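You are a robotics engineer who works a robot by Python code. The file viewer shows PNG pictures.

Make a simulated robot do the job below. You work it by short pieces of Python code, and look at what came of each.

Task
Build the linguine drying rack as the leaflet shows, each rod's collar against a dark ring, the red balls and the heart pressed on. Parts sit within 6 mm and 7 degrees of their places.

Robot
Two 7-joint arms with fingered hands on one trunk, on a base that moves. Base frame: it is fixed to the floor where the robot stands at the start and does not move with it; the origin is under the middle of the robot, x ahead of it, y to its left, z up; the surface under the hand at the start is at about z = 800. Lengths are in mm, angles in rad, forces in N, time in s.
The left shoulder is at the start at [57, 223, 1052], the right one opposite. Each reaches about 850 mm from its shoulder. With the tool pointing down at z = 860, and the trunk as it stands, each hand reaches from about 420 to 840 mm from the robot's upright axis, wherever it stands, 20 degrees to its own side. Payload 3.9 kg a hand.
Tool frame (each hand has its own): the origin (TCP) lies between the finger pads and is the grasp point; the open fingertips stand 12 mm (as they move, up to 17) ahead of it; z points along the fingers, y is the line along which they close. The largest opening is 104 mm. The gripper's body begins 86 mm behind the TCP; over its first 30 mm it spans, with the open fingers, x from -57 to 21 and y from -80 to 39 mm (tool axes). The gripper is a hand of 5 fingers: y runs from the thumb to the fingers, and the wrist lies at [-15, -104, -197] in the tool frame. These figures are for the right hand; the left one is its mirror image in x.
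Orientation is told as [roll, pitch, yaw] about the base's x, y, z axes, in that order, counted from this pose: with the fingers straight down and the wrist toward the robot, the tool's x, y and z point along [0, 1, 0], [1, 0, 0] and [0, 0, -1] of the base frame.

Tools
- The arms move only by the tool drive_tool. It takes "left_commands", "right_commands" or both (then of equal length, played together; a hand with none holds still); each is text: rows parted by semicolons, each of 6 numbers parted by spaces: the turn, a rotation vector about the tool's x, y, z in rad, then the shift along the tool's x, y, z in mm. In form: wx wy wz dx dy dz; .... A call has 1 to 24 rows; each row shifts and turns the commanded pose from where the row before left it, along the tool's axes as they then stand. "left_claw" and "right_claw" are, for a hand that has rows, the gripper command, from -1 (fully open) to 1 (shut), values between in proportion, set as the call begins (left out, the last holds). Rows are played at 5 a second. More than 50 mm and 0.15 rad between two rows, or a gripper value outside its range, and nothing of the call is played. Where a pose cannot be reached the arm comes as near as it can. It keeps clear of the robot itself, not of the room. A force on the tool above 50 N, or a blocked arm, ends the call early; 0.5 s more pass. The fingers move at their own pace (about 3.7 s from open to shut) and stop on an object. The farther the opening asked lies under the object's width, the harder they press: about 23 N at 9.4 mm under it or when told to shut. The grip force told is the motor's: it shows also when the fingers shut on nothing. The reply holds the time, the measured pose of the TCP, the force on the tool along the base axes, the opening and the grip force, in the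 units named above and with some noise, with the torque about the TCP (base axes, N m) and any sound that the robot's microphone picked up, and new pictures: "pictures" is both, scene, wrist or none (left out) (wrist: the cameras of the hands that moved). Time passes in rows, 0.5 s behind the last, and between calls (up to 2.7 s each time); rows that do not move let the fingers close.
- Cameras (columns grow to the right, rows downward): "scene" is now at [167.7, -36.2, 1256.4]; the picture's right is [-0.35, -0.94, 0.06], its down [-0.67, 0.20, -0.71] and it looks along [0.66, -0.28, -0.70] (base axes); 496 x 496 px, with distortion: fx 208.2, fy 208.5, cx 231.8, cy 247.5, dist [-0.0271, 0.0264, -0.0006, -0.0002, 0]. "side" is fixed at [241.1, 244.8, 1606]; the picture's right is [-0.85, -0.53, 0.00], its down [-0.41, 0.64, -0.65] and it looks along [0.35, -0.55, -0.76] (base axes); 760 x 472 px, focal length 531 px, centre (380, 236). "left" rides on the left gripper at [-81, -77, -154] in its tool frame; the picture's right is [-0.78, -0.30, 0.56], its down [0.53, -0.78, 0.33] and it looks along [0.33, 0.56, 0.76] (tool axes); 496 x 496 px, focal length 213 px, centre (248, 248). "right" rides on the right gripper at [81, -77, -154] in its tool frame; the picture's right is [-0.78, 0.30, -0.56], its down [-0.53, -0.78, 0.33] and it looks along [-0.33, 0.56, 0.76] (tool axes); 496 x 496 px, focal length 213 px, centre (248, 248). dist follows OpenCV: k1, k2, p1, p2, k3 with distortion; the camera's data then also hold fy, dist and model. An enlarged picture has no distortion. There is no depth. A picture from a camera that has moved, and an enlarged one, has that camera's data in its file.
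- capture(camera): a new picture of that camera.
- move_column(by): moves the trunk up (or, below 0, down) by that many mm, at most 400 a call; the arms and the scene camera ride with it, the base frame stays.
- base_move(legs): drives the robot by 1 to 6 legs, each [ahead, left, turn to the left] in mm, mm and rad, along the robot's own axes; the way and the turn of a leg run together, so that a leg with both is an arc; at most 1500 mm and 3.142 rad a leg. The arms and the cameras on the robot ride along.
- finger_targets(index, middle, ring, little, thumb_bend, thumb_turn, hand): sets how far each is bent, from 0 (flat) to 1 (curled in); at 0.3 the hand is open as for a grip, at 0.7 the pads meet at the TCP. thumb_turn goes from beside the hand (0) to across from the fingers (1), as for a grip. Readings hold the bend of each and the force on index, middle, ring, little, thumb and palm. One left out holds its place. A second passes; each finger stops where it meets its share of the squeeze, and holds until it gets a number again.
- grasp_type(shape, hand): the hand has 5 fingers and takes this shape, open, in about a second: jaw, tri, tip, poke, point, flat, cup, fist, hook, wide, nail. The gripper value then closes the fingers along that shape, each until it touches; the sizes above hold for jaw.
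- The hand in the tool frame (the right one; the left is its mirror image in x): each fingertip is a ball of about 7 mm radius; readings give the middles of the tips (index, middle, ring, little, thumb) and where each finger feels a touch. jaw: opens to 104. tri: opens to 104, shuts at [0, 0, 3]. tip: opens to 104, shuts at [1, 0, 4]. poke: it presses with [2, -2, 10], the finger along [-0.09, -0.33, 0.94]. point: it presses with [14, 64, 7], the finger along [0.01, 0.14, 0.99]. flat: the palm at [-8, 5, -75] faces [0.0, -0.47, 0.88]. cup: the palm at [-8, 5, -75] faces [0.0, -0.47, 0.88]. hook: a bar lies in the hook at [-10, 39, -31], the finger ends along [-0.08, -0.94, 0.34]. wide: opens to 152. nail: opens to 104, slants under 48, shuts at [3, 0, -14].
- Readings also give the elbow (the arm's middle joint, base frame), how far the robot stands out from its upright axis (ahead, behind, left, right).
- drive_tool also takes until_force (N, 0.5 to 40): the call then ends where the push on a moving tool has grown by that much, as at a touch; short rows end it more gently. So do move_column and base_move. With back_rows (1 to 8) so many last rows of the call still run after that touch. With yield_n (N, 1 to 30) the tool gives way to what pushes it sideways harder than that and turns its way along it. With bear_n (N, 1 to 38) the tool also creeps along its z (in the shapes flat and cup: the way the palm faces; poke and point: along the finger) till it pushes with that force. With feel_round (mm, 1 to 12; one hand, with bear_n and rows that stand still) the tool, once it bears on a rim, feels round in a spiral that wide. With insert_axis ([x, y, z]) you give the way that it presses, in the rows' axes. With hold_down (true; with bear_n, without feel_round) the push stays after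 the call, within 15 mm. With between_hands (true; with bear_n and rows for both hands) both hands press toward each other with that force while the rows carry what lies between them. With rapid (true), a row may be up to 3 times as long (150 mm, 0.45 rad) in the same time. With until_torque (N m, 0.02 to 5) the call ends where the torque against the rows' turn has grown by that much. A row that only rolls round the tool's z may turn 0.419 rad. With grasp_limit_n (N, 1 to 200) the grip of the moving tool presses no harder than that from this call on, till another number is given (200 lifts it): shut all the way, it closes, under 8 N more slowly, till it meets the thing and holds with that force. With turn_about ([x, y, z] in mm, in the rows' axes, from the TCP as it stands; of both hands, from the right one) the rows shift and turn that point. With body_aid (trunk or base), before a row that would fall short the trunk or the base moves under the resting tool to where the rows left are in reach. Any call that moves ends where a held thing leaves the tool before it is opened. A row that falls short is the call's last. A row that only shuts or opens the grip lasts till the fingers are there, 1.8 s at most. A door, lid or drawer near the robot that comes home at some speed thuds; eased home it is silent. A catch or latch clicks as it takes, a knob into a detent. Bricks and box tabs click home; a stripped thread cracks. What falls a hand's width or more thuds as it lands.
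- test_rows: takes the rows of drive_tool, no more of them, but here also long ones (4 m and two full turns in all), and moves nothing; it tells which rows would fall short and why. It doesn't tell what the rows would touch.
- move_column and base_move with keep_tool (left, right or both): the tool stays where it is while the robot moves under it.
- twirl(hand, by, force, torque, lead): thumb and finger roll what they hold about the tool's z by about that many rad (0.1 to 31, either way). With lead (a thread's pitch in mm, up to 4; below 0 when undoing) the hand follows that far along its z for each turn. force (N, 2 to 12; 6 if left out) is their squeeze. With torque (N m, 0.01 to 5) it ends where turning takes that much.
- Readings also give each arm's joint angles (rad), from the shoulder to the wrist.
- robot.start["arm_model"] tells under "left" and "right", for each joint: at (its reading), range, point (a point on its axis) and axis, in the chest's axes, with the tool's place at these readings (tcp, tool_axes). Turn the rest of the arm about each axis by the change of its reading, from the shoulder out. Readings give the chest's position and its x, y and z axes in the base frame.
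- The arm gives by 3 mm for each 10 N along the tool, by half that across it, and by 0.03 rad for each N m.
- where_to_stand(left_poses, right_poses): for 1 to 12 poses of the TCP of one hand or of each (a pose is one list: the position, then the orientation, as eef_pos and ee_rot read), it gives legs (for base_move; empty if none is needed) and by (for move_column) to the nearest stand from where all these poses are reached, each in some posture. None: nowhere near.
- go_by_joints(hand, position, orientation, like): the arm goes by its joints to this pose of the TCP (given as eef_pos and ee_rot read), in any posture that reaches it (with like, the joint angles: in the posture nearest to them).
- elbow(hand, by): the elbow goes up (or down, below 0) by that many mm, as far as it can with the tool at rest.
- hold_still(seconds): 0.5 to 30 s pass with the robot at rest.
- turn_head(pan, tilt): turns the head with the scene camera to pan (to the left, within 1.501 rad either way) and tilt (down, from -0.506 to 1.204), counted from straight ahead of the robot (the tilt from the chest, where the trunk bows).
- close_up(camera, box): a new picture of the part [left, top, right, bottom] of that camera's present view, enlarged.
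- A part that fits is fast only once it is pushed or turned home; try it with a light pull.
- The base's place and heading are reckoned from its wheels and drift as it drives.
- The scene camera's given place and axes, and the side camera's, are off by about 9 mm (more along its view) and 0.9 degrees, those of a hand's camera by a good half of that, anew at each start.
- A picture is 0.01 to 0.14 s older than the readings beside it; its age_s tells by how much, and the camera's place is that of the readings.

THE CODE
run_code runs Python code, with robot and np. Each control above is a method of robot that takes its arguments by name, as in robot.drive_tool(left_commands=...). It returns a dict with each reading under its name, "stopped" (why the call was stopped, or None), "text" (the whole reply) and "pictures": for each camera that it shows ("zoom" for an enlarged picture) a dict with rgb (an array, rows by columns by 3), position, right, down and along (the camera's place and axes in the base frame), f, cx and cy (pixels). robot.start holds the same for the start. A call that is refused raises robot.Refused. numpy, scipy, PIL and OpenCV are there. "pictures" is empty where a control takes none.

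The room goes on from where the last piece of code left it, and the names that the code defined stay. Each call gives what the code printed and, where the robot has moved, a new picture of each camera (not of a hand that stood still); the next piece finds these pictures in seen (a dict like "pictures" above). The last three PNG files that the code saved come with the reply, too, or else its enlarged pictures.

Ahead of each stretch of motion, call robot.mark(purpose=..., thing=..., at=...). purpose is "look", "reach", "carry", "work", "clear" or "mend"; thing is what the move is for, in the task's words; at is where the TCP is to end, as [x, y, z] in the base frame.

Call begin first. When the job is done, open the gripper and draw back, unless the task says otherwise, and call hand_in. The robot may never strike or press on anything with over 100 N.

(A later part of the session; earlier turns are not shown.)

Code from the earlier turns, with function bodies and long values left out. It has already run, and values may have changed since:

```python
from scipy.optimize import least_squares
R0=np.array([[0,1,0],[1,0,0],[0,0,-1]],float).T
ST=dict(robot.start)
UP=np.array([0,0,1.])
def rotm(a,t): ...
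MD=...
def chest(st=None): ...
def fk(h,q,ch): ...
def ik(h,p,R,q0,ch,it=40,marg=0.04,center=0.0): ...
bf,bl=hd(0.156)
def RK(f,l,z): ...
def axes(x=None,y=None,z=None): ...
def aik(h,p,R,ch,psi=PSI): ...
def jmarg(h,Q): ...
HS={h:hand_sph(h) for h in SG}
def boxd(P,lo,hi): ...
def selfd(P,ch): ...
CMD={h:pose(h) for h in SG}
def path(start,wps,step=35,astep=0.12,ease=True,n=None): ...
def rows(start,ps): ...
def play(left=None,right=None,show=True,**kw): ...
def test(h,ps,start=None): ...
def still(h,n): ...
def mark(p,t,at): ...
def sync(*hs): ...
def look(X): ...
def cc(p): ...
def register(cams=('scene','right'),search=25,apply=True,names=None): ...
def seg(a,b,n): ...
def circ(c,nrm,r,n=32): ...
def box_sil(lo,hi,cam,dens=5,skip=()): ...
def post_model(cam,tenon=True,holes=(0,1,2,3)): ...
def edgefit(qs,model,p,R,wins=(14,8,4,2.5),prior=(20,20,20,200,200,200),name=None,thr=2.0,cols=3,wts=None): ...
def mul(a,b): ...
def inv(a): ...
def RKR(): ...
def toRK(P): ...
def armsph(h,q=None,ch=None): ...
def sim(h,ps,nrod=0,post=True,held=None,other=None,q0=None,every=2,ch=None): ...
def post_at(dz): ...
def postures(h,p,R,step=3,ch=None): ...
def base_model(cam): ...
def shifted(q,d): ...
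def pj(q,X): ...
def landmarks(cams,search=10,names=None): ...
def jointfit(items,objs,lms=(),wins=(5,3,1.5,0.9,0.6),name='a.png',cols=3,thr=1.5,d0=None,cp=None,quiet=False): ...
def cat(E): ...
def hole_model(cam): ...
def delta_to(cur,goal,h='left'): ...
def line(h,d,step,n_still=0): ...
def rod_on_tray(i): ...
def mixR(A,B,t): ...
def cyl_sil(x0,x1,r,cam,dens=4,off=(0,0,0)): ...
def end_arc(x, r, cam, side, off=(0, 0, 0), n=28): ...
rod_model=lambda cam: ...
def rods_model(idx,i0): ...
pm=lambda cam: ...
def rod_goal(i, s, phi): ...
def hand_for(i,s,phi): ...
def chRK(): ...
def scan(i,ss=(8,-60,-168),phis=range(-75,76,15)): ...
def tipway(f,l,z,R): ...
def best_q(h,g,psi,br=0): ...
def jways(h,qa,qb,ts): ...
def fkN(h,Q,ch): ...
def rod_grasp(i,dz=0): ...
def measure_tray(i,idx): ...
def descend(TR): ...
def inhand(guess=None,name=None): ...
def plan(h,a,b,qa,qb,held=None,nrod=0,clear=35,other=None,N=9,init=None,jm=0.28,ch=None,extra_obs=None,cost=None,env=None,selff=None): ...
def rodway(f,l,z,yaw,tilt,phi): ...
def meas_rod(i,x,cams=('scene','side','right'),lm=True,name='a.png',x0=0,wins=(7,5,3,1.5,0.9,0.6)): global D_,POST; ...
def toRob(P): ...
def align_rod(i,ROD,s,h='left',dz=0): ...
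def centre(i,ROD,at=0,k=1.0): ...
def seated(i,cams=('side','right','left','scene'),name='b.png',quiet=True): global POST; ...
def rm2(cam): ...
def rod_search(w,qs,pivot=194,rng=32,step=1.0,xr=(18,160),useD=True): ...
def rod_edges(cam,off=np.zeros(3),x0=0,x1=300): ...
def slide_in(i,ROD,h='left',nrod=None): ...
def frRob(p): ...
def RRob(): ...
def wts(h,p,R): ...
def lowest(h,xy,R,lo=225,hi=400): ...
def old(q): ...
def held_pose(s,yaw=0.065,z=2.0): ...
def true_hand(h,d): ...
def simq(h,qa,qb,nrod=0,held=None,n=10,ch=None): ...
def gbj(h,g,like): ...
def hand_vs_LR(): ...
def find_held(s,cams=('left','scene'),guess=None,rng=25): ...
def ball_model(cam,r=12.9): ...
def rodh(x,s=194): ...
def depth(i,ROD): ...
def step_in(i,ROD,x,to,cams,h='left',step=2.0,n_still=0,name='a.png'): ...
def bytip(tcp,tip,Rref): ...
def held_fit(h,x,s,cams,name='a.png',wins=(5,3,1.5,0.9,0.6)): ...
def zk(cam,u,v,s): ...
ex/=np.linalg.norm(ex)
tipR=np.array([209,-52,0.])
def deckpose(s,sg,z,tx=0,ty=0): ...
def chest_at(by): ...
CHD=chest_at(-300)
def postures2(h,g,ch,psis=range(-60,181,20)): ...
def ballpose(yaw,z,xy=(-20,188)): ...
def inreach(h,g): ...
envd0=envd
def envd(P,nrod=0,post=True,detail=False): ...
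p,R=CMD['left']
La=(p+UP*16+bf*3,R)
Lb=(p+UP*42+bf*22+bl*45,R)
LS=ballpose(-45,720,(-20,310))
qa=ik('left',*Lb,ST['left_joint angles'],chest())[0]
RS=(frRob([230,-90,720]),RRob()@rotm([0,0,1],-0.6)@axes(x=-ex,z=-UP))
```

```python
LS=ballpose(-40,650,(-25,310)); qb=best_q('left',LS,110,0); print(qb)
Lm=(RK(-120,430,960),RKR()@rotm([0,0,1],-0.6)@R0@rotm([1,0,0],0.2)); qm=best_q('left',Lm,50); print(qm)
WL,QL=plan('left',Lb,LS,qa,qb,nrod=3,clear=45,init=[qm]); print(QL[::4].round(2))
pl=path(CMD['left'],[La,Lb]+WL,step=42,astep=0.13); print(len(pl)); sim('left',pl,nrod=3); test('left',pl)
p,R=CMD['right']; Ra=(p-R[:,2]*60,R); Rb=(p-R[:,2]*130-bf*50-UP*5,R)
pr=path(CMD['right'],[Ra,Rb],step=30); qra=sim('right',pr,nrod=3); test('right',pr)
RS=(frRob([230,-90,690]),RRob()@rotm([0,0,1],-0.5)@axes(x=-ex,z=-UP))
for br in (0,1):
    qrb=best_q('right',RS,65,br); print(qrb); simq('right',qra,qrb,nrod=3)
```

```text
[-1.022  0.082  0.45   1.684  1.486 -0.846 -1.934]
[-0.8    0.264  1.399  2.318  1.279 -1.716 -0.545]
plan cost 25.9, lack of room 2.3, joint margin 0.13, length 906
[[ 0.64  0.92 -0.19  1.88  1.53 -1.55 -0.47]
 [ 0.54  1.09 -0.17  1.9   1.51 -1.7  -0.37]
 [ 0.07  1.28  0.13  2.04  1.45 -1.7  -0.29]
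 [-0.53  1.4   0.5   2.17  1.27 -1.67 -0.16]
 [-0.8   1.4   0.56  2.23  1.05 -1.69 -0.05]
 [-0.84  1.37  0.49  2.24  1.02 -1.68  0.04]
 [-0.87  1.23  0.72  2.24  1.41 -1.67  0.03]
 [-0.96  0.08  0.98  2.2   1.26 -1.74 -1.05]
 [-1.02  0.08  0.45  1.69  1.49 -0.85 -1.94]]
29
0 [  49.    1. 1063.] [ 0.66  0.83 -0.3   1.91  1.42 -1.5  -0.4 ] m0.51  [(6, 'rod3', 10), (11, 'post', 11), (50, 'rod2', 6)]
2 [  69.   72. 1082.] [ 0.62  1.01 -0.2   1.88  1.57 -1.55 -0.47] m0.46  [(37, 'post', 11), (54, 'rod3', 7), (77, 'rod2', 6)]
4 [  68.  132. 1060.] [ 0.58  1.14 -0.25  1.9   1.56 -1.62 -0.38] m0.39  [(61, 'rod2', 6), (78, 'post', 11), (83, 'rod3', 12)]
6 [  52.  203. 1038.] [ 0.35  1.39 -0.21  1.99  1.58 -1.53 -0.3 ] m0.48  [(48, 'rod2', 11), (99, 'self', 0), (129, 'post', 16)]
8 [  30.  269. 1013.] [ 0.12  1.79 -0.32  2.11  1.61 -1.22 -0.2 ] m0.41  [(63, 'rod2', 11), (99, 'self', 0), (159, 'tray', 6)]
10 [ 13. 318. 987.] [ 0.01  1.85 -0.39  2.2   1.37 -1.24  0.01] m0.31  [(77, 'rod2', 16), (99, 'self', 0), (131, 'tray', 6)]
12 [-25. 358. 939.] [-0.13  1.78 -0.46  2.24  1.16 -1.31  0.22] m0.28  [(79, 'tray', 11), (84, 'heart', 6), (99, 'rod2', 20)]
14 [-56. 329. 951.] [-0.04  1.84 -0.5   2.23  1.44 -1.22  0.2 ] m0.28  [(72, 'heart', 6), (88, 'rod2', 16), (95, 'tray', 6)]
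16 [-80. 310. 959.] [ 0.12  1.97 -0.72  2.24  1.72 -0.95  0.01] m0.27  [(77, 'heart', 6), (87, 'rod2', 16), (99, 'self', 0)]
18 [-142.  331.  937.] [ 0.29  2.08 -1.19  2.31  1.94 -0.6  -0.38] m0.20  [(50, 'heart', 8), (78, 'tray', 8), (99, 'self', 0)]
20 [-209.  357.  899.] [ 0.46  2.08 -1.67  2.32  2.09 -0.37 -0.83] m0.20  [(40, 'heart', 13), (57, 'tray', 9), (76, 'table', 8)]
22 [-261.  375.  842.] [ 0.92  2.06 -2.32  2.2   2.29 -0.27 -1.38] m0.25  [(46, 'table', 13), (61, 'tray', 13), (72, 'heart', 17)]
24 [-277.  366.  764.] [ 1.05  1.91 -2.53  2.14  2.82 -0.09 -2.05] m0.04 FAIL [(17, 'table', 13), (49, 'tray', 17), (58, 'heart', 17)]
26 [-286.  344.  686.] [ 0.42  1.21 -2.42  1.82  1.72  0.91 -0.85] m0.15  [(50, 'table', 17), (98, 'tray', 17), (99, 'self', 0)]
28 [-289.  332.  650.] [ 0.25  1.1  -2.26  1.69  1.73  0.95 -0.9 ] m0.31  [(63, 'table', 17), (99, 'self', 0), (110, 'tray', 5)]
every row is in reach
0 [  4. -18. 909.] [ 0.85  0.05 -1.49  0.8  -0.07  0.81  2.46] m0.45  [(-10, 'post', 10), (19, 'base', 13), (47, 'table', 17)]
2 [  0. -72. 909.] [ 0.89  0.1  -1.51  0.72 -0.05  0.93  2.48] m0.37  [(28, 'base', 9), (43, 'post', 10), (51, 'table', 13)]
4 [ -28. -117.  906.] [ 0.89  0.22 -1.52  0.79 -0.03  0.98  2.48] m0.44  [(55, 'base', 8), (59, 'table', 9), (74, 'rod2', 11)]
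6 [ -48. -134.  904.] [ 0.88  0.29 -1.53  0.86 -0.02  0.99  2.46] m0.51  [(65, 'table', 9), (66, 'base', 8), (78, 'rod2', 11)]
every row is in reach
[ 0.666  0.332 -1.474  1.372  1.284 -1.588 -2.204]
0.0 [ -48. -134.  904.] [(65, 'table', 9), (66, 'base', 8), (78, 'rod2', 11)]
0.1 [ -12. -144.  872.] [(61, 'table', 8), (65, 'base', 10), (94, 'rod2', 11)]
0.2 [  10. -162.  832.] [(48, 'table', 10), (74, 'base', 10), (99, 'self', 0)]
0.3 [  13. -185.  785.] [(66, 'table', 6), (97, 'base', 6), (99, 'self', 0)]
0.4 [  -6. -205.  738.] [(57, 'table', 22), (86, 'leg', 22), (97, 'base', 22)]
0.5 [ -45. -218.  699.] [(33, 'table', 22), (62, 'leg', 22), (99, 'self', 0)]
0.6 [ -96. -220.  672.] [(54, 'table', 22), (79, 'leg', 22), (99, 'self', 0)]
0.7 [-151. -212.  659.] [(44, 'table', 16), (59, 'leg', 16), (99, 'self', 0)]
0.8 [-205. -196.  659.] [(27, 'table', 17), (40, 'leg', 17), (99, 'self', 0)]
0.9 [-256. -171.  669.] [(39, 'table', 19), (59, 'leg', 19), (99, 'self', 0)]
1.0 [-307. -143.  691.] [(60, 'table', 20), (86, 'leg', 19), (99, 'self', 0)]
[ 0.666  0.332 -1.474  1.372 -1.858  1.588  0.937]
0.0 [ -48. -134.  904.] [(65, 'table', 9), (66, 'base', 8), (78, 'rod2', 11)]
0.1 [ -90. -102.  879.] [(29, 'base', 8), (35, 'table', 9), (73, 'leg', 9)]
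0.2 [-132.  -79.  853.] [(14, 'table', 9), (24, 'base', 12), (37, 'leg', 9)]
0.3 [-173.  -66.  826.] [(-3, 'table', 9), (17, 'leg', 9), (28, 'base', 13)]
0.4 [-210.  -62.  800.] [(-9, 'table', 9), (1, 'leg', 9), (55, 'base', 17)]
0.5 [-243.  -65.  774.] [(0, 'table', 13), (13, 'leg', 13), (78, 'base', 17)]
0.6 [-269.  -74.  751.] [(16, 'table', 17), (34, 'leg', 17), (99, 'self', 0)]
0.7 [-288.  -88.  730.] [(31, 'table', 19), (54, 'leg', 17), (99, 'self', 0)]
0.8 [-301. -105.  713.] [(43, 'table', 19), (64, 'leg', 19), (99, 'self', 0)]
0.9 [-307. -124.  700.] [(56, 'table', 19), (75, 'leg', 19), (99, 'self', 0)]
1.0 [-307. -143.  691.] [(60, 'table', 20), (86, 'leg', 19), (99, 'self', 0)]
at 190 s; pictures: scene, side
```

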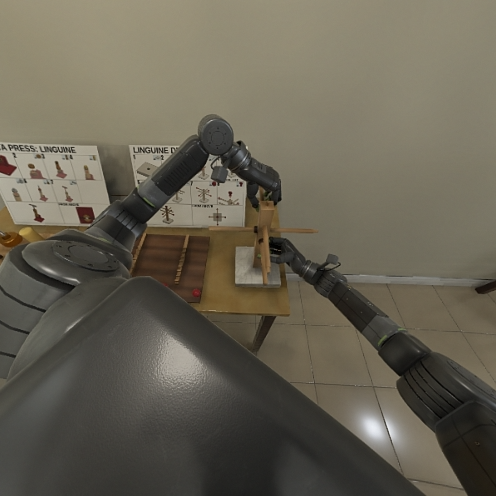

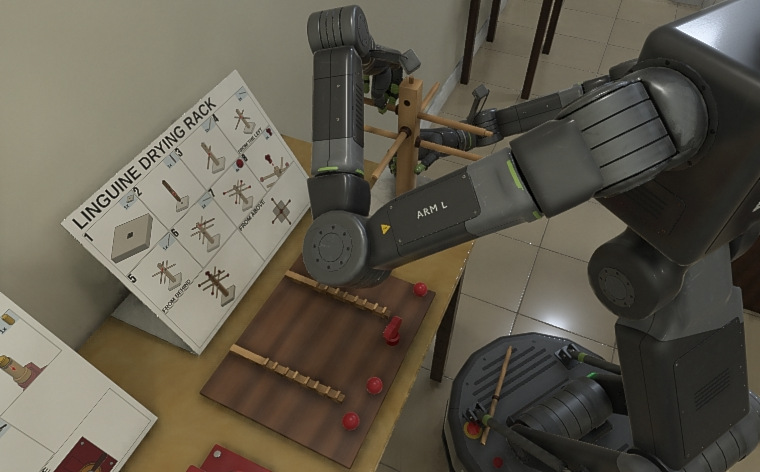

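```python
def jplan(h,qa,qb,init,nrod=3,clear=55,held=None,ch=None,other=None,jm=0.25,cost=None):
    ch=ch or chest(); other=armsph('left' if h=='right' else 'right') if other is None else other
    H=HS[h] if held is None else np.r_[HS[h],held]; rad=np.r_[[55,52,58,45,40,40],H[:,3]]; n=len(init); M=12
    def QQ(v):
        K=np.r_[qa,v,qb].reshape(-1,7); return np.concatenate([K[i]+np.linspace(0,1,M+1)[:-1,None]*(K[i+1]-K[i]) for i in range(n+1)]+[K[-1:]]),K
    def clr(Q):
        x,R,P=fkN(h,Q,ch); S,E,W=P[:,1:2],P[:,3:4],P[:,5:6]
        A=np.concatenate([S+np.array([.35,.7,1])[:,None]*(E-S),E+np.array([.25,.5,.75])[:,None]*(W-E),x[:,None]+np.einsum('nij,kj->nki',R,H[:,:3])],1)
        d1=envd(toRK(A),nrod)-rad; d2=(np.linalg.norm(A[:,:,None]-other[:,:3],axis=-1)-other[:,3]).min(2)-rad; d3=selfd(A,ch)-rad; d3[:,0]=99
        return x,R,np.minimum(np.minimum(d1,d2),d3)
    c0=clr(np.array([qa,qb]))[2]; ts=np.linspace(0,1,M*(n+1)+1)[:,None]; need=np.minimum(clear,np.minimum(c0[0]+150*ts,c0[1]+150*(1-ts))); rng=MD[h]['rng']
    def res(v):
        Q,K=QQ(v); x,R,c=clr(Q); jl=np.minimum(K[1:-1]-rng[:,0],rng[:,1]-K[1:-1])
        return np.concatenate([np.diff(Q,axis=0).ravel()*3,np.diff(x,axis=0).ravel()/60,np.sqrt((np.maximum(need-c,0)**2).sum(1)+1e-6)/4,np.maximum(jm-jl,0).ravel()*30]+([cost(x,R,Q)] if cost else []))
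    s=least_squares(res,np.ravel(init),max_nfev=60); Q,K=QQ(s.x); x,R,c=clr(Q)
    print('cost %.1f lack %.1f length %.0f'%(s.cost,(need-c).max(),np.linalg.norm(np.diff(x,axis=0),axis=1).sum())); print(K.round(2)); return K
Lc=(Lb[0]+bl*120+UP*0-bf*5,Lb[1]); pl=path(CMD['left'],[La,Lb,Lc],step=28); qa=sim('left',pl,nrod=3)
KL=jplan('left',qa,qb,[np.array([-0.9,1.0,0.9,1.9,1.3,-1.3,-0.8])])
for i in range(len(KL)-1): simq('left',KL[i],KL[i+1],nrod=3,n=8)
p,R=CMD['right']; Rb=(RK(-110,-235,895),R); pr=path(CMD['right'],[Ra,Rb],step=35); qra=sim('right',pr,nrod=3); test('right',pr)
RS=(frRob([230,-130,690]),RRob()@rotm([0,0,1],-0.5)@axes(x=-ex,z=-UP)); qrb=best_q('right',RS,65,0); simq('right',qra,qrb,nrod=3)
```

```text
0 [  47.    0. 1056.] [ 0.64  0.83 -0.3   1.91  1.41 -1.48 -0.4 ] m0.52  [(1, 'rod3', 10), (10, 'post', 11), (43, 'rod2', 6)]
2 [  65.   37. 1084.] [ 0.66  0.93 -0.24  1.88  1.53 -1.52 -0.46] m0.49  [(25, 'post', 11), (32, 'rod3', 7), (76, 'rod2', 6)]
4 [  71.   89. 1085.] [ 0.52  1.07 -0.12  1.89  1.66 -1.48 -0.56] m0.52  [(50, 'post', 11), (71, 'rod3', 7), (81, 'rod2', 6)]
6 [  67.  141. 1085.] [ 0.23  1.21  0.13  1.9   1.79 -1.44 -0.66] m0.57  [(79, 'rod2', 6), (92, 'post', 11), (99, 'self', 0)]
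8 [  62.  165. 1085.] [ 0.05  1.22  0.32  1.92  1.83 -1.46 -0.71] m0.54  [(76, 'rod2', 6), (99, 'self', 0), (113, 'post', 11)]
cost 45.0 lack 12.2 length 1556
[[ 0.05  1.22  0.32  1.92  1.83 -1.46 -0.71]
 [-0.92  2.38 -2.09  2.31 -1.58 -1.8   0.1 ]
 [-1.02  0.08  0.45  1.68  1.49 -0.85 -1.93]]
0.0 [  62.  166. 1085.] [(76, 'rod2', 6), (99, 'self', 0), (113, 'post', 11)]
0.1 [ 57. 264. 964.] [(54, 'rod2', 16), (99, 'self', 0), (110, 'tray', 6)]
0.2 [ 45. 392. 919.] [(53, 'tray', 11), (83, 'rod2', 21), (88, 'table', 11)]
0.4 [ 37. 497. 938.] [(55, 'tray', 11), (65, 'valve', 6), (90, 'table', 11)]
0.5 [ 34. 557. 985.] [(53, 'valve', 11), (83, 'tray', 17), (99, 'self', 0)]
0.6 [  23.  576. 1032.] [(82, 'valve', 17), (99, 'self', 0), (119, 'tray', 17)]
0.8 [  -4.  571. 1072.] [(99, 'self', 0), (127, 'valve', 17), (170, 'tray', 17)]
0.9 [ -49.  553. 1113.] [(99, 'self', 0), (183, 'valve', 13), (222, 'tray', 13)]
1.0 [-101.  521. 1161.] [(99, 'self', 0), (259, 'valve', 12), (290, 'tray', 12)]
0.0 [-101.  521. 1161.] [(99, 'self', 0), (259, 'valve', 12), (290, 'tray', 12)]
0.1 [-113.  573. 1058.] [(99, 'self', 0), (160, 'valve', 8), (188, 'tray', 13)]
0.2 [-146.  602.  954.] [(97, 'valve', 7), (99, 'self', 0), (105, 'tray', 9)]
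0.4 [-202.  606.  857.] [(42, 'table', 8), (99, 'self', 0), (99, 'tray', 10)]
0.5 [-275.  576.  772.] [(86, 'table', 10), (99, 'self', 0), (137, 'tray', 14)]
0.6 [-343.  505.  704.] [(99, 'self', 0), (102, 'table', 21), (130, 'tray', 21)]
0.8 [-372.  407.  661.] [(66, 'table', 21), (97, 'tray', 21), (99, 'self', 0)]
0.9 [-343.  330.  644.] [(53, 'table', 21), (86, 'tray', 21), (99, 'self', 0)]
1.0 [-288.  332.  650.] [(62, 'table', 17), (68, 'self', 1), (117, 'tray', 19)]
0 [  3. -20. 909.] [ 0.85  0.06 -1.49  0.8  -0.07  0.81  2.46] m0.45  [(-7, 'post', 10), (19, 'base', 13), (47, 'table', 17)]
2 [ -2. -84. 908.] [ 0.89  0.11 -1.5   0.71 -0.05  0.96  2.49] m0.36  [(32, 'base', 9), (52, 'table', 13), (55, 'post', 10)]
4 [ -25. -143.  906.] [ 0.91  0.2  -1.52  0.68 -0.03  1.08  2.5 ] m0.33  [(72, 'table', 9), (75, 'base', 8), (75, 'rod2', 11)]
6 [ -63. -194.  901.] [ 0.9   0.32 -1.52  0.71 -0.02  1.17  2.49] m0.36  [(99, 'self', 0), (103, 'rod2', 11), (107, 'table', 8)]
8 [-102. -229.  896.] [ 0.89  0.43 -1.53  0.76 -0.01  1.23  2.47] m0.41  [(99, 'self', 0), (133, 'table', 8), (140, 'rod2', 6)]
9 [-110. -235.  895.] [ 0.88  0.45 -1.54  0.77 -0.01  1.24  2.46] m0.42  [(99, 'self', 0), (138, 'table', 8), (147, 'rod2', 6)]
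every row is in reach
0.0 [-110. -235.  895.] [(99, 'self', 0), (138, 'table', 8), (147, 'rod2', 6)]
0.1 [ -66. -240.  863.] [(99, 'self', 0), (132, 'table', 10), (151, 'rod2', 11)]
0.2 [ -34. -256.  822.] [(99, 'self', 0), (138, 'table', 10), (168, 'base', 10)]
0.3 [ -24. -277.  777.] [(99, 'self', 0), (152, 'table', 22), (180, 'leg', 22)]
0.4 [ -38. -294.  730.] [(99, 'self', 0), (112, 'table', 22), (139, 'leg', 22)]
0.5 [ -74. -301.  690.] [(99, 'self', 0), (99, 'table', 22), (123, 'leg', 22)]
0.6 [-123. -294.  663.] [(99, 'self', 0), (115, 'table', 22), (137, 'leg', 22)]
0.7 [-177. -276.  651.] [(99, 'self', 0), (105, 'table', 16), (119, 'leg', 16)]
0.8 [-230. -248.  652.] [(81, 'table', 17), (96, 'leg', 17), (99, 'self', 0)]
0.9 [-280. -213.  665.] [(85, 'table', 19), (99, 'self', 0), (101, 'leg', 17)]
1.0 [-330. -175.  691.] [(96, 'table', 20), (99, 'self', 0), (121, 'leg', 19)]
at 190 s; pictures: scene, side
```

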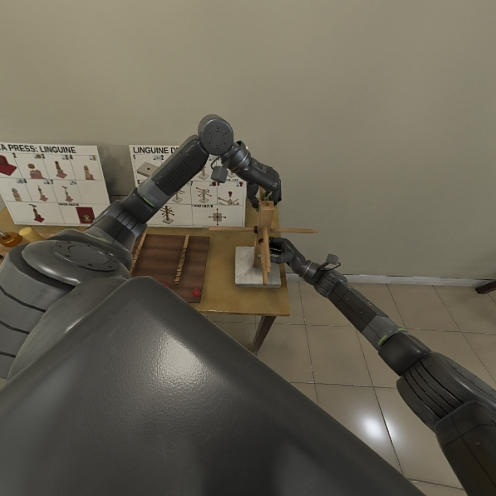

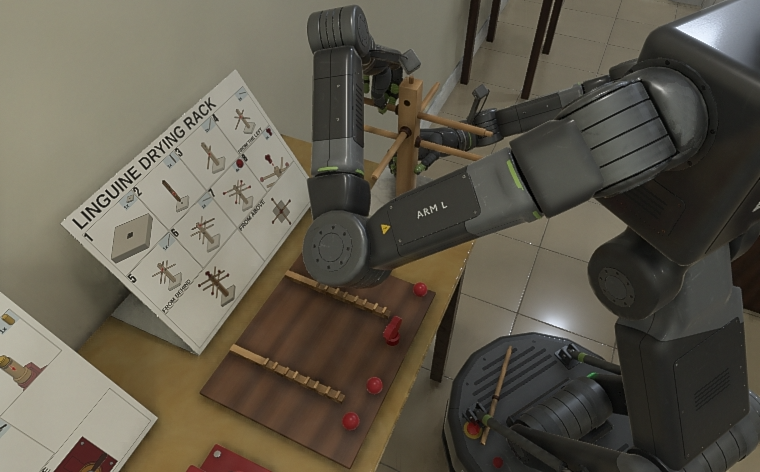

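```python
res=[]
for init in ([0.0,0.6,1.5,1.6,1.3,-0.8,-0.8],[-0.3,0.4,1.8,1.9,1.3,-0.6,-1.0],[-0.5,0.8,1.6,1.6,1.5,-0.9,-1.0],[-0.6,0.3,1.5,2.1,1.3,-0.3,-1.0]):
    res.append(jplan('left',qa,qb,[np.array(init)],clear=50,cost=lambda x,R,Q:np.maximum(Q[:,1]-1.3,0)*10))
```

```text
cost 17.7 lack 3.8 length 1271
[[ 0.05  1.22  0.32  1.92  1.83 -1.46 -0.71]
 [-0.95 -0.05  1.86  0.84  2.58 -1.78 -1.19]
 [-1.02  0.08  0.45  1.68  1.49 -0.85 -1.93]]
cost 29.7 lack 2.6 length 1834
[[ 0.05  1.22  0.32  1.92  1.83 -1.46 -0.71]
 [-0.93  1.02  1.58  0.28 -0.25 -1.77 -0.17]
 [-1.02  0.08  0.45  1.68  1.49 -0.85 -1.93]]
cost 17.7 lack 3.8 length 1271
[[ 0.05  1.22  0.32  1.92  1.83 -1.46 -0.71]
 [-0.95 -0.05  1.86  0.84  2.58 -1.78 -1.19]
 [-1.02  0.08  0.45  1.68  1.49 -0.85 -1.93]]
cost 17.7 lack 3.8 length 1271
[[ 0.05  1.22  0.32  1.92  1.83 -1.46 -0.71]
 [-0.95 -0.05  1.86  0.84  2.58 -1.78 -1.19]
 [-1.02  0.08  0.45  1.68  1.49 -0.85 -1.93]]
at 190 s; pictures: none, as the robot has not moved
```

```python
KL=res[0]
for i in range(len(KL)-1): simq('left',KL[i],KL[i+1],nrod=3,n=8)
KL2=jplan('left',qa,qb,[np.array([-0.5,0.4,1.5,1.8,1.8,-1.5,-0.9]),np.array([-0.8,0.1,1.3,1.6,1.9,-1.5,-1.4])],clear=55,cost=lambda x,R,Q:np.r_[np.maximum(Q[:,1]-1.3,0)*10,np.diff(x,axis=0).ravel()/30])
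for i in range(len(KL2)-1): simq('left',KL2[i],KL2[i+1],nrod=3,n=5)
```

```text
0.0 [  62.  166. 1085.] [(76, 'rod2', 6), (99, 'self', 0), (113, 'post', 11)]
0.1 [  71.  187. 1074.] [(80, 'rod2', 6), (99, 'self', 0), (145, 'post', 11)]
0.2 [  74.  229. 1053.] [(93, 'rod2', 6), (99, 'self', 0), (170, 'tray', 2)]
0.4 [  65.  291. 1024.] [(99, 'self', 0), (131, 'rod2', 6), (156, 'valve', 4)]
0.5 [ 34. 367. 990.] [(87, 'valve', 21), (99, 'self', 0), (134, 'tray', 10)]
0.6 [-25. 452. 959.] [(51, 'valve', 21), (99, 'self', 0), (101, 'tray', 14)]
0.8 [-117.  536.  941.] [(48, 'valve', 9), (87, 'tray', 10), (99, 'self', 0)]
0.9 [-237.  605.  948.] [(73, 'self', 1), (136, 'table', 9), (162, 'valve', 8)]
1.0 [-378.  648.  986.] [(49, 'self', 1), (261, 'table', 8), (307, 'tray', 10)]
0.0 [-378.  648.  986.] [(49, 'self', 1), (261, 'table', 8), (307, 'tray', 10)]
0.1 [-332.  632.  926.] [(52, 'self', 1), (185, 'table', 8), (237, 'tray', 6)]
0.2 [-301.  603.  865.] [(55, 'self', 1), (124, 'table', 8), (177, 'tray', 6)]
0.4 [-283.  566.  808.] [(58, 'self', 1), (83, 'table', 13), (134, 'tray', 11)]
0.5 [-276.  524.  757.] [(57, 'table', 13), (61, 'self', 1), (107, 'tray', 12)]
0.6 [-276.  481.  715.] [(49, 'table', 13), (63, 'self', 1), (97, 'tray', 17)]
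0.8 [-279.  435.  683.] [(46, 'table', 17), (65, 'self', 1), (96, 'tray', 17)]
0.9 [-284.  386.  661.] [(50, 'table', 17), (67, 'self', 1), (105, 'tray', 17)]
1.0 [-288.  332.  650.] [(62, 'table', 17), (68, 'self', 1), (117, 'tray', 19)]
cost 12.6 lack 0.9 length 699
[[ 0.05  1.22  0.32  1.92  1.83 -1.46 -0.71]
 [-0.52  0.43  1.22  2.26  2.04 -1.76 -1.09]
 [-0.93  0.02  0.69  1.67  2.12 -1.76 -2.23]
 [-1.02  0.08  0.45  1.68  1.49 -0.85 -1.93]]
0.0 [  62.  166. 1085.] [(76, 'rod2', 6), (99, 'self', 0), (113, 'post', 11)]
0.2 [  30.  163. 1082.] [(59, 'rod2', 6), (99, 'self', 0), (108, 'post', 12)]
0.4 [   1.  174. 1078.] [(54, 'rod2', 10), (99, 'self', 0), (121, 'post', 12)]
0.6 [ -28.  195. 1071.] [(59, 'rod2', 7), (99, 'self', 0), (147, 'post', 12)]
0.8 [ -59.  224. 1062.] [(77, 'rod2', 8), (99, 'self', 0), (167, 'tray', 2)]
1.0 [ -95.  255. 1052.] [(99, 'self', 0), (113, 'rod2', 8), (169, 'heart', 10)]
0.0 [ -95.  255. 1052.] [(99, 'self', 0), (113, 'rod2', 8), (169, 'heart', 10)]
0.2 [-110.  259. 1004.] [(99, 'self', 0), (109, 'rod2', 9), (120, 'heart', 10)]
0.4 [-135.  261.  955.] [(72, 'heart', 10), (99, 'self', 0), (99, 'tray', 10)]
0.6 [-173.  261.  908.] [(54, 'heart', 14), (67, 'tray', 10), (83, 'self', 1)]
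0.8 [-222.  258.  865.] [(53, 'tray', 21), (63, 'table', 21), (64, 'heart', 9)]
1.0 [-281.  251.  831.] [(54, 'self', 1), (66, 'table', 21), (94, 'tray', 21)]
0.0 [-281.  251.  831.] [(54, 'self', 1), (66, 'table', 21), (94, 'tray', 21)]
0.2 [-281.  254.  786.] [(57, 'self', 1), (61, 'table', 13), (97, 'tray', 21)]
0.4 [-284.  265.  743.] [(54, 'table', 13), (60, 'self', 1), (96, 'tray', 17)]
0.6 [-287.  283.  705.] [(55, 'table', 17), (63, 'self', 1), (99, 'tray', 17)]
0.8 [-289.  306.  674.] [(57, 'table', 17), (65, 'self', 1), (107, 'tray', 17)]
1.0 [-288.  332.  650.] [(62, 'table', 17), (68, 'self', 1), (117, 'tray', 19)]
at 190 s; pictures: none, as the robot has not moved
```

```python
mark('clear','third rod',Lc[0])
r=play(left=still('left',3)+pl,right=still('right',5)+pr,left_claw=0.55,right_claw=0.08)
for i in range(3): seated(i,cams=('side','scene','right'),name=None)
qa=np.array(ST['left_joint angles']); simq('left',qa,KL2[1],nrod=3,n=6); simq('right',ST['right_joint angles'],qrb,nrod=3,n=6)
```

```text
t 195.3 stopped: None {"left joints allow a turn about the tool's z of": [2.618, -1.92], "right joints allow a turn about the tool's z of": [0.524, -0.349]}
  left pos [ 646.3 -271.3 1087.6] rpy [ 0.012 -0.092 -1.488] err [-1.8  0.7  2.2] [0. 0. 0.] F [-0.1, 0.5, -0.3] T [0.0, -0.03, 0.01] w 24.4 gf 0.0 ff [0.1, 0.1, 0.1, 0.0, 0.0, 0.0]
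    q [0.131, 1.096, 0.358, 1.922, 1.745, -1.607, -0.681] elbow [433.0, -13.4, 1109.9] chest [137.8, -442.2, 1252.9]
  right pos [ 540.7 -692.5  897.3] rpy [ 1.57  -0.008  0.161] err [-1.5  2.2  2.3] [-0.     0.002 -0.002] F [0.0, -0.4, 0.0] T [0.02, -0.02, -0.05] w 47.5 gf 0.0 ff [0.1, 0.0, 0.1, 0.0, 0.1, 0.0]
    q [0.855, 0.469, -1.463, 0.819, -0.079, 1.204, 2.491] elbow [221.8, -877.8, 1054.7] chest [137.8, -442.2, 1252.9]
rod 1 gap [0.95 0.48 0.44] slope [ 0.002 -0.001] post [ -0.172  -0.646 830.193] [-0.003  0.004  0.002]
rod 2 gap [1.  0.6 0.5] slope [ 0.024 -0.   ] post [ -0.025  -0.702 830.218] [-0.001  0.004  0.002]
rod 3 gap [ 1.09 -0.23  0.6 ] slope [-0.002  0.002] post [ -0.184  -0.946 830.092] [-0.001  0.005  0.002]
0.0 [  60.  169. 1089.] [(78, 'rod2', 6), (99, 'self', 0), (116, 'post', 11)]
0.2 [  34.  168. 1083.] [(61, 'rod2', 6), (99, 'self', 0), (114, 'post', 12)]
0.3 [  10.  175. 1077.] [(52, 'rod2', 6), (99, 'self', 0), (121, 'post', 12)]
0.5 [ -15.  188. 1070.] [(52, 'rod2', 7), (99, 'self', 0), (138, 'post', 12)]
0.7 [ -40.  208. 1064.] [(62, 'rod2', 8), (99, 'self', 0), (149, 'tray', 2)]
0.8 [ -66.  230. 1058.] [(82, 'rod2', 8), (99, 'self', 0), (170, 'tray', 2)]
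1.0 [ -96.  255. 1053.] [(99, 'self', 0), (113, 'rod2', 8), (170, 'heart', 10)]
0.0 [-112. -231.  898.] [(99, 'self', 0), (136, 'table', 8), (145, 'rod2', 11)]
0.2 [ -43. -248.  844.] [(99, 'self', 0), (133, 'table', 10), (158, 'rod2', 11)]
0.3 [ -25. -284.  770.] [(99, 'self', 0), (139, 'table', 22), (168, 'leg', 22)]
0.5 [ -72. -302.  698.] [(99, 'self', 0), (99, 'table', 22), (124, 'leg', 22)]
0.7 [-157. -285.  658.] [(99, 'self', 0), (114, 'table', 16), (131, 'leg', 16)]
0.8 [-245. -239.  657.] [(76, 'table', 17), (92, 'leg', 17), (99, 'self', 0)]
1.0 [-330. -176.  691.] [(97, 'table', 20), (99, 'self', 0), (121, 'leg', 19)]
at 195 s; pictures: scene, right, left, side, 2518_zoom.png, 2519_zoom.png, 2520_zoom.png
```

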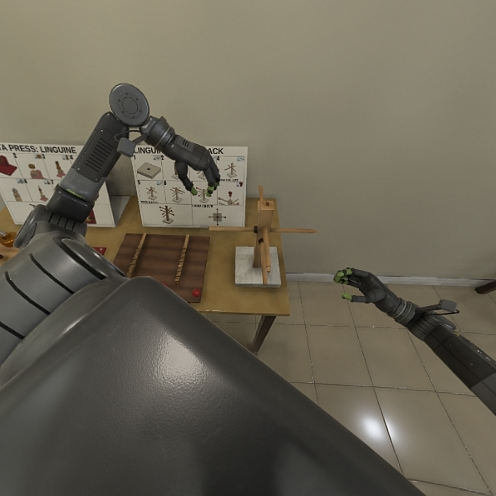

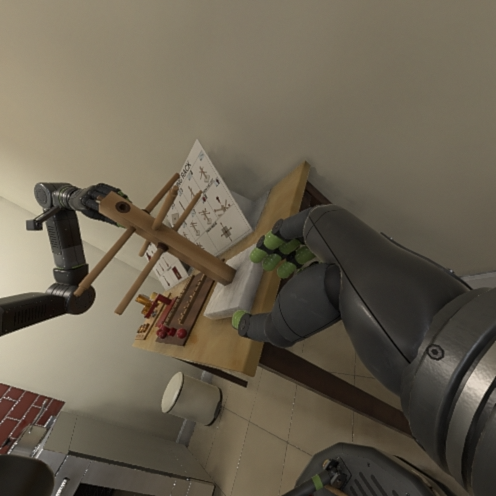

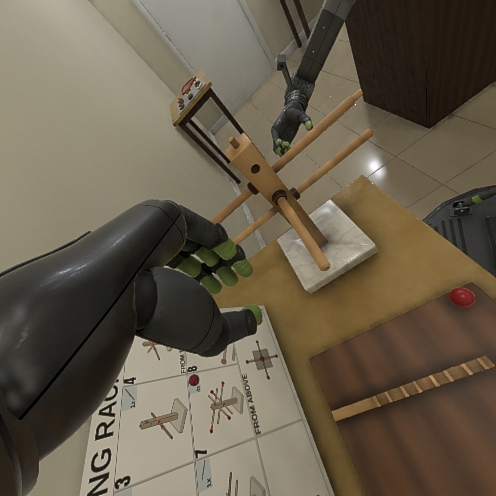

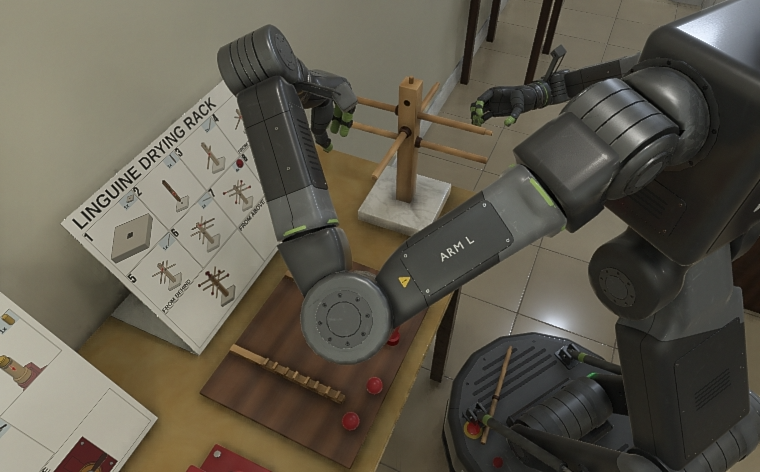

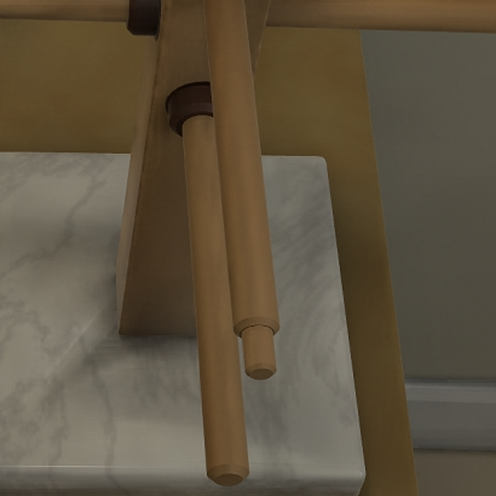

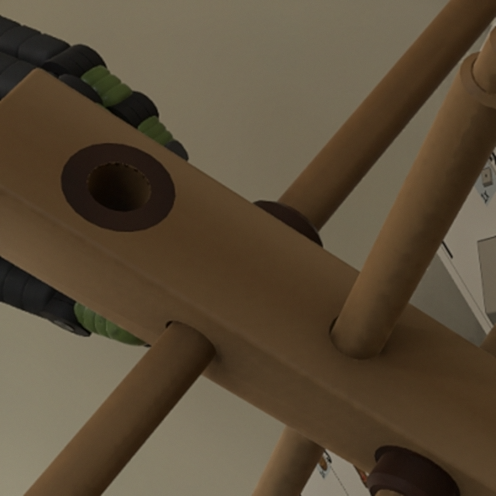

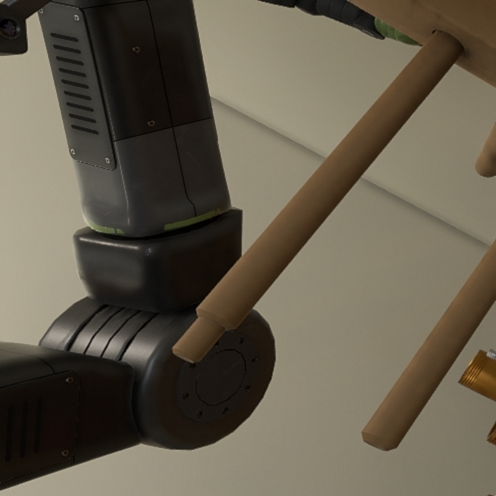

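```python
def gq(h,q): return gbj(h,fk(h,q,chest())[:2],q)
mark('mend','red ball',frRob([-20,188,266]))
for q_ in KL2[1:]:
    r=gq('left',q_)
    if r['stopped'] or np.abs(np.array(r['left_joint angles'])-q_).max()>0.15: print('differs'); break
else:
    mark('mend','fourth rod',deckpose(128,-1,265)[0])
    r=gbj('right',RS,qrb)
```

```text
t 198.6 stopped: None {}
  left pos [ 477.8 -209.  1052.4] rpy [ 0.19  -0.482 -1.561] err [-0.6  0.  -0.5] [ 0.002 -0.001 -0.004] F [1.0, -0.3, 0.0] T [0.01, -0.02, -0.05] w 24.4 gf 0.1 ff [0.0, 0.0, 0.0, 0.0, 0.0, 0.0]
    q [-0.925, 0.572, 1.201, 2.258, 2.201, -1.414, -1.299] elbow [166.2, 2.4, 1089.1] chest [134.8, -441.3, 1251.4]
differs
at 199 s; pictures: scene, left, side
```

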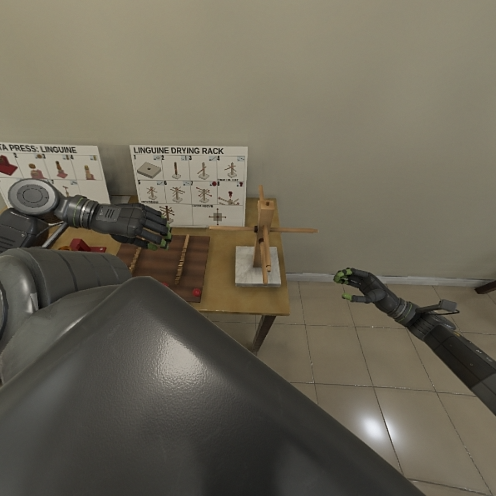

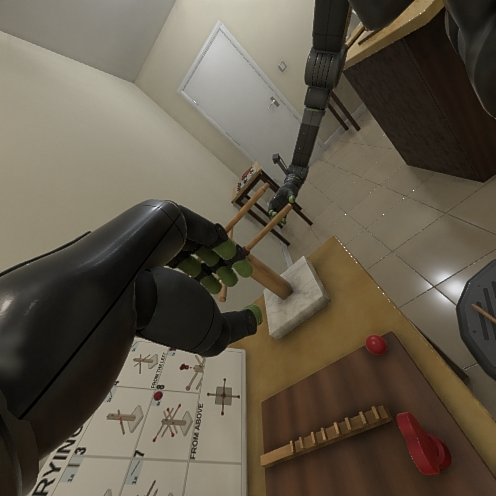

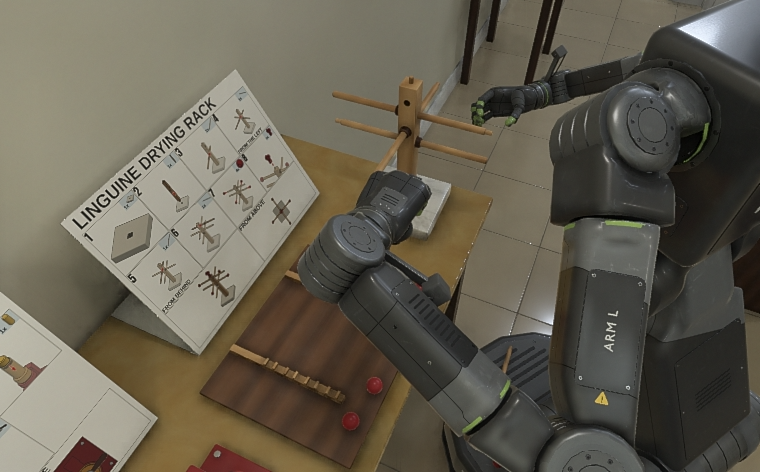

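```python
def clrq(h,qa,qb,nrod=3,held=None,ch=None,n=20):
    ch=ch or chest(); other=armsph('left' if h=='right' else 'right'); H=HS[h] if held is None else np.r_[HS[h],held]; rad=np.r_[[55,52,58,45,40,40],H[:,3]]
    Q=np.array(qa)+np.linspace(0,1,n)[:,None]*(np.array(qb)-qa); x,R,P=fkN(h,Q,ch); S,E,W=P[:,1:2],P[:,3:4],P[:,5:6]
    A=np.concatenate([S+np.array([.35,.7,1])[:,None]*(E-S),E+np.array([.25,.5,.75])[:,None]*(W-E),x[:,None]+np.einsum('nij,kj->nki',R,H[:,:3])],1)
    D={k:v-rad for k,v in envd(toRK(A),nrod,True,True).items()}; D['other']=(np.linalg.norm(A[:,:,None]-other[:,:3],axis=-1)-other[:,3]).min(2)-rad
    return sorted([(int(v.min()),k,int(v.min(0).argmin())) for k,v in D.items()])[:3]
def swivels(h,qa,g,psis,br=0,**kw):
    for ps_ in psis:
        q_=best_q(h,g,ps_,br); print(ps_,q_.round(2),'m%.2f'%jmarg(h,q_),clrq(h,qa,q_,**kw))
g2=fk('left',KL2[2],chest())[:2]; swivels('left',ST['left_joint angles'],g2,range(60,150,15))
print('direct'); swivels('left',ST['left_joint angles'],LS,range(80,150,15))
print('2->3'); swivels('left',KL2[2],LS,range(80,180,15))
sync('left'); pl=path(CMD['left'],[(RK(-200,275,960),mixR(CMD['left'][1],g2[1],.5)),(RK(-285,275,835),g2[1]),LS],step=40); print(len(pl)); sim('left',pl,nrod=3); test('left',pl)
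```

```text
60 [-0.64 -0.21  1.08  1.67  1.85 -2.13 -2.06] m-0.12 [(50, 'heart', 9), (64, 'table', 10), (65, 'tray', 9)]
75 [-0.8  -0.11  0.87  1.67  1.98 -1.94 -2.13] m0.07 [(50, 'heart', 9), (64, 'table', 10), (66, 'tray', 9)]
90 [-0.93  0.03  0.68  1.67  2.12 -1.76 -2.23] m0.22 [(50, 'heart', 9), (62, 'table', 21), (66, 'tray', 9)]
105 [-1.03  0.18  0.51  1.67  2.28 -1.6  -2.35] m0.12 [(51, 'heart', 9), (58, 'table', 21), (61, 'tray', 21)]
120 [-1.11  0.35  0.35  1.67  2.45 -1.46 -2.49] m0.04 [(53, 'tray', 21), (54, 'table', 21), (55, 'heart', 9)]
135 [-1.17  0.53  0.19  1.67  2.65 -1.35 -2.66] m-0.02 [(45, 'tray', 21), (49, 'table', 21), (56, 'heart', 14)]
direct
80 [-0.8  -0.21  0.82  1.69  1.2  -1.23 -2.02] m0.19 [(-32, 'table', 9), (-23, 'tray', 13), (0, 'heart', 11)]
95 [-0.93 -0.07  0.62  1.69  1.34 -1.04 -1.96] m0.22 [(-34, 'table', 9), (-25, 'tray', 8), (-12, 'heart', 12)]
110 [-1.02  0.09  0.44  1.69  1.49 -0.84 -1.92] m0.13 [(-38, 'table', 9), (-24, 'heart', 12), (-23, 'tray', 8)]
125 [-1.09  0.27  0.27  1.69  1.65 -0.64 -1.92] m0.06 [(-41, 'table', 9), (-25, 'tray', 12), (-21, 'heart', 12)]
140 [-1.13  0.45  0.1   1.69  1.88 -0.44 -2.  ] m0.02 [(-40, 'table', 9), (-26, 'heart', 17), (-24, 'tray', 8)]
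2->3
80 [-0.8  -0.21  0.82  1.69  1.2  -1.23 -2.02] m0.19 [(54, 'table', 13), (96, 'tray', 21), (108, 'heart', 17)]
95 [-0.93 -0.07  0.62  1.69  1.34 -1.04 -1.96] m0.22 [(58, 'table', 17), (96, 'tray', 21), (110, 'heart', 17)]
110 [-1.02  0.09  0.44  1.69  1.49 -0.84 -1.92] m0.13 [(55, 'table', 17), (96, 'tray', 21), (108, 'heart', 17)]
125 [-1.09  0.27  0.27  1.69  1.65 -0.64 -1.92] m0.06 [(48, 'table', 17), (91, 'tray', 17), (101, 'heart', 17)]
140 [-1.13  0.45  0.1   1.69  1.88 -0.44 -2.  ] m0.02 [(37, 'table', 17), (80, 'tray', 17), (90, 'heart', 17)]
155 [-1.13  0.64 -0.08  1.69  2.34 -0.26 -2.3 ] m0.02 [(14, 'table', 13), (58, 'tray', 13), (70, 'heart', 17)]
170 [-1.08  0.83 -0.29  1.69 -2.93 -0.2   3.11] m-0.11 [(-60, 'table', 13), (-9, 'tray', 17), (22, 'heart', 17)]
18
0 [-112.  258. 1041.] [-0.89  0.49  1.18  2.27  2.18 -1.47 -1.33] m0.25  [(99, 'self', 0), (121, 'rod2', 8), (158, 'heart', 10)]
2 [-170.  270.  992.] [-0.89  0.2   1.12  2.22  2.17 -1.64 -1.53] m0.26  [(93, 'self', 1), (119, 'heart', 10), (143, 'tray', 10)]
4 [-222.  277.  935.] [-0.89  0.02  1.03  2.04  2.14 -1.8  -1.78] m0.21  [(55, 'self', 1), (106, 'heart', 9), (120, 'tray', 10)]
6 [-269.  276.  873.] [-0.87 -0.05  0.93  1.79  2.09 -1.92 -2.03] m0.09  [(37, 'self', 1), (90, 'table', 21), (100, 'tray', 21)]
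8 [-289.  277.  800.] [-0.82 -0.03  0.83  1.54  1.98 -1.9  -2.23] m0.11  [(37, 'self', 1), (68, 'table', 21), (103, 'tray', 21)]
10 [-292.  286.  745.] [-0.84 -0.05  0.81  1.52  1.83 -1.7  -2.27] m0.30  [(35, 'self', 1), (67, 'table', 13), (111, 'tray', 13)]
12 [-293.  297.  709.] [-0.86 -0.09  0.79  1.58  1.67 -1.51 -2.22] m0.29  [(28, 'self', 1), (66, 'table', 13), (111, 'tray', 17)]
14 [-292.  311.  679.] [-0.87 -0.13  0.77  1.65  1.48 -1.32 -2.13] m0.27  [(19, 'self', 1), (65, 'table', 17), (113, 'tray', 17)]
16 [-290.  328.  655.] [-0.87 -0.15  0.74  1.69  1.3  -1.18 -2.02] m0.25  [(14, 'self', 1), (63, 'table', 17), (117, 'tray', 17)]
17 [-289.  332.  650.] [-0.86 -0.15  0.73  1.69  1.27 -1.15 -2.  ] m0.25  [(13, 'self', 1), (63, 'table', 17), (118, 'tray', 17)]
every row is in reach
at 199 s; pictures: scene, side
```

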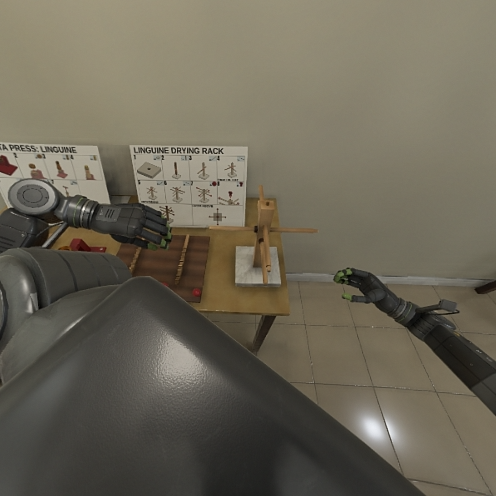

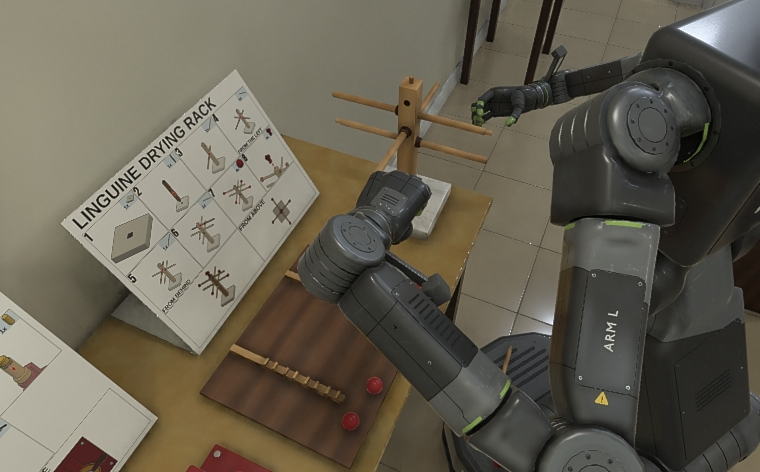

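```python
r=play(left=pl,left_claw=0.3)
swivels('right',ST['right_joint angles'],RS,range(35,125,15))
if not r['stopped']:
    mark('mend','fourth rod',deckpose(128,-1,265)[0])
    r=gbj('right',RS,qrb)
```

```text
t 203.4 stopped: None {"left joints allow a turn about the tool's z of": [4.712, -0.524]}
  left pos [ 274.5 -165.7  649.6] rpy [ 0.003 -0.003 -1.145] err [-0.8 -2.  -0.4] [-0.001 -0.004  0.002] F [1.3, 0.5, -0.4] T [0.0, 0.04, -0.01] w 36.6 gf 0.0 ff [0.1, 0.1, 0.0, 0.0, 0.0, 0.0]
    q [-1.002, 0.038, 0.492, 1.684, 1.456, -0.894, -1.943] elbow [38.6, -122.9, 1064.1] chest [134.7, -441.4, 1252.1]
35 [ 0.3   0.28 -0.87  1.42  0.81 -1.93 -2.45] m0.07 [(78, 'table', 17), (92, 'leg', 17), (143, 'rod2', 11)]
50 [ 0.44  0.37 -1.12  1.42  1.03 -1.79 -2.34] m0.22 [(78, 'table', 17), (93, 'leg', 17), (143, 'rod2', 6)]
65 [ 0.61  0.42 -1.39  1.42  1.24 -1.63 -2.27] m0.38 [(76, 'table', 17), (92, 'leg', 17), (143, 'rod2', 6)]
80 [ 0.79  0.43 -1.67  1.42  1.43 -1.46 -2.23] m0.55 [(69, 'table', 17), (87, 'leg', 17), (141, 'rod2', 6)]
95 [ 0.97  0.39 -1.94  1.42  1.62 -1.28 -2.22] m0.62 [(60, 'table', 17), (79, 'leg', 17), (136, 'rod2', 11)]
110 [ 1.12  0.31 -2.2   1.42  1.82 -1.11 -2.25] m0.37 [(47, 'table', 17), (66, 'leg', 17), (118, 'base', 17)]
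t 209.5 stopped: None {}
  right pos [ 313.  -670.3  690.4] rpy [0.001 0.    2.807] err [-1.1  0.4  0.4] [-0.001  0.    -0.   ] F [-0.7, -0.7, 0.2] T [0.0, -0.03, 0.03] w 47.5 gf 0.0 ff [0.1, 0.0, 0.0, 0.1, 0.1, 0.1]
    q [0.604, 0.426, -1.384, 1.433, 1.232, -1.637, -2.258] elbow [182.2, -844.1, 1000.5] chest [133.5, -440.8, 1251.9]
at 210 s; pictures: scene, right, left, side
```

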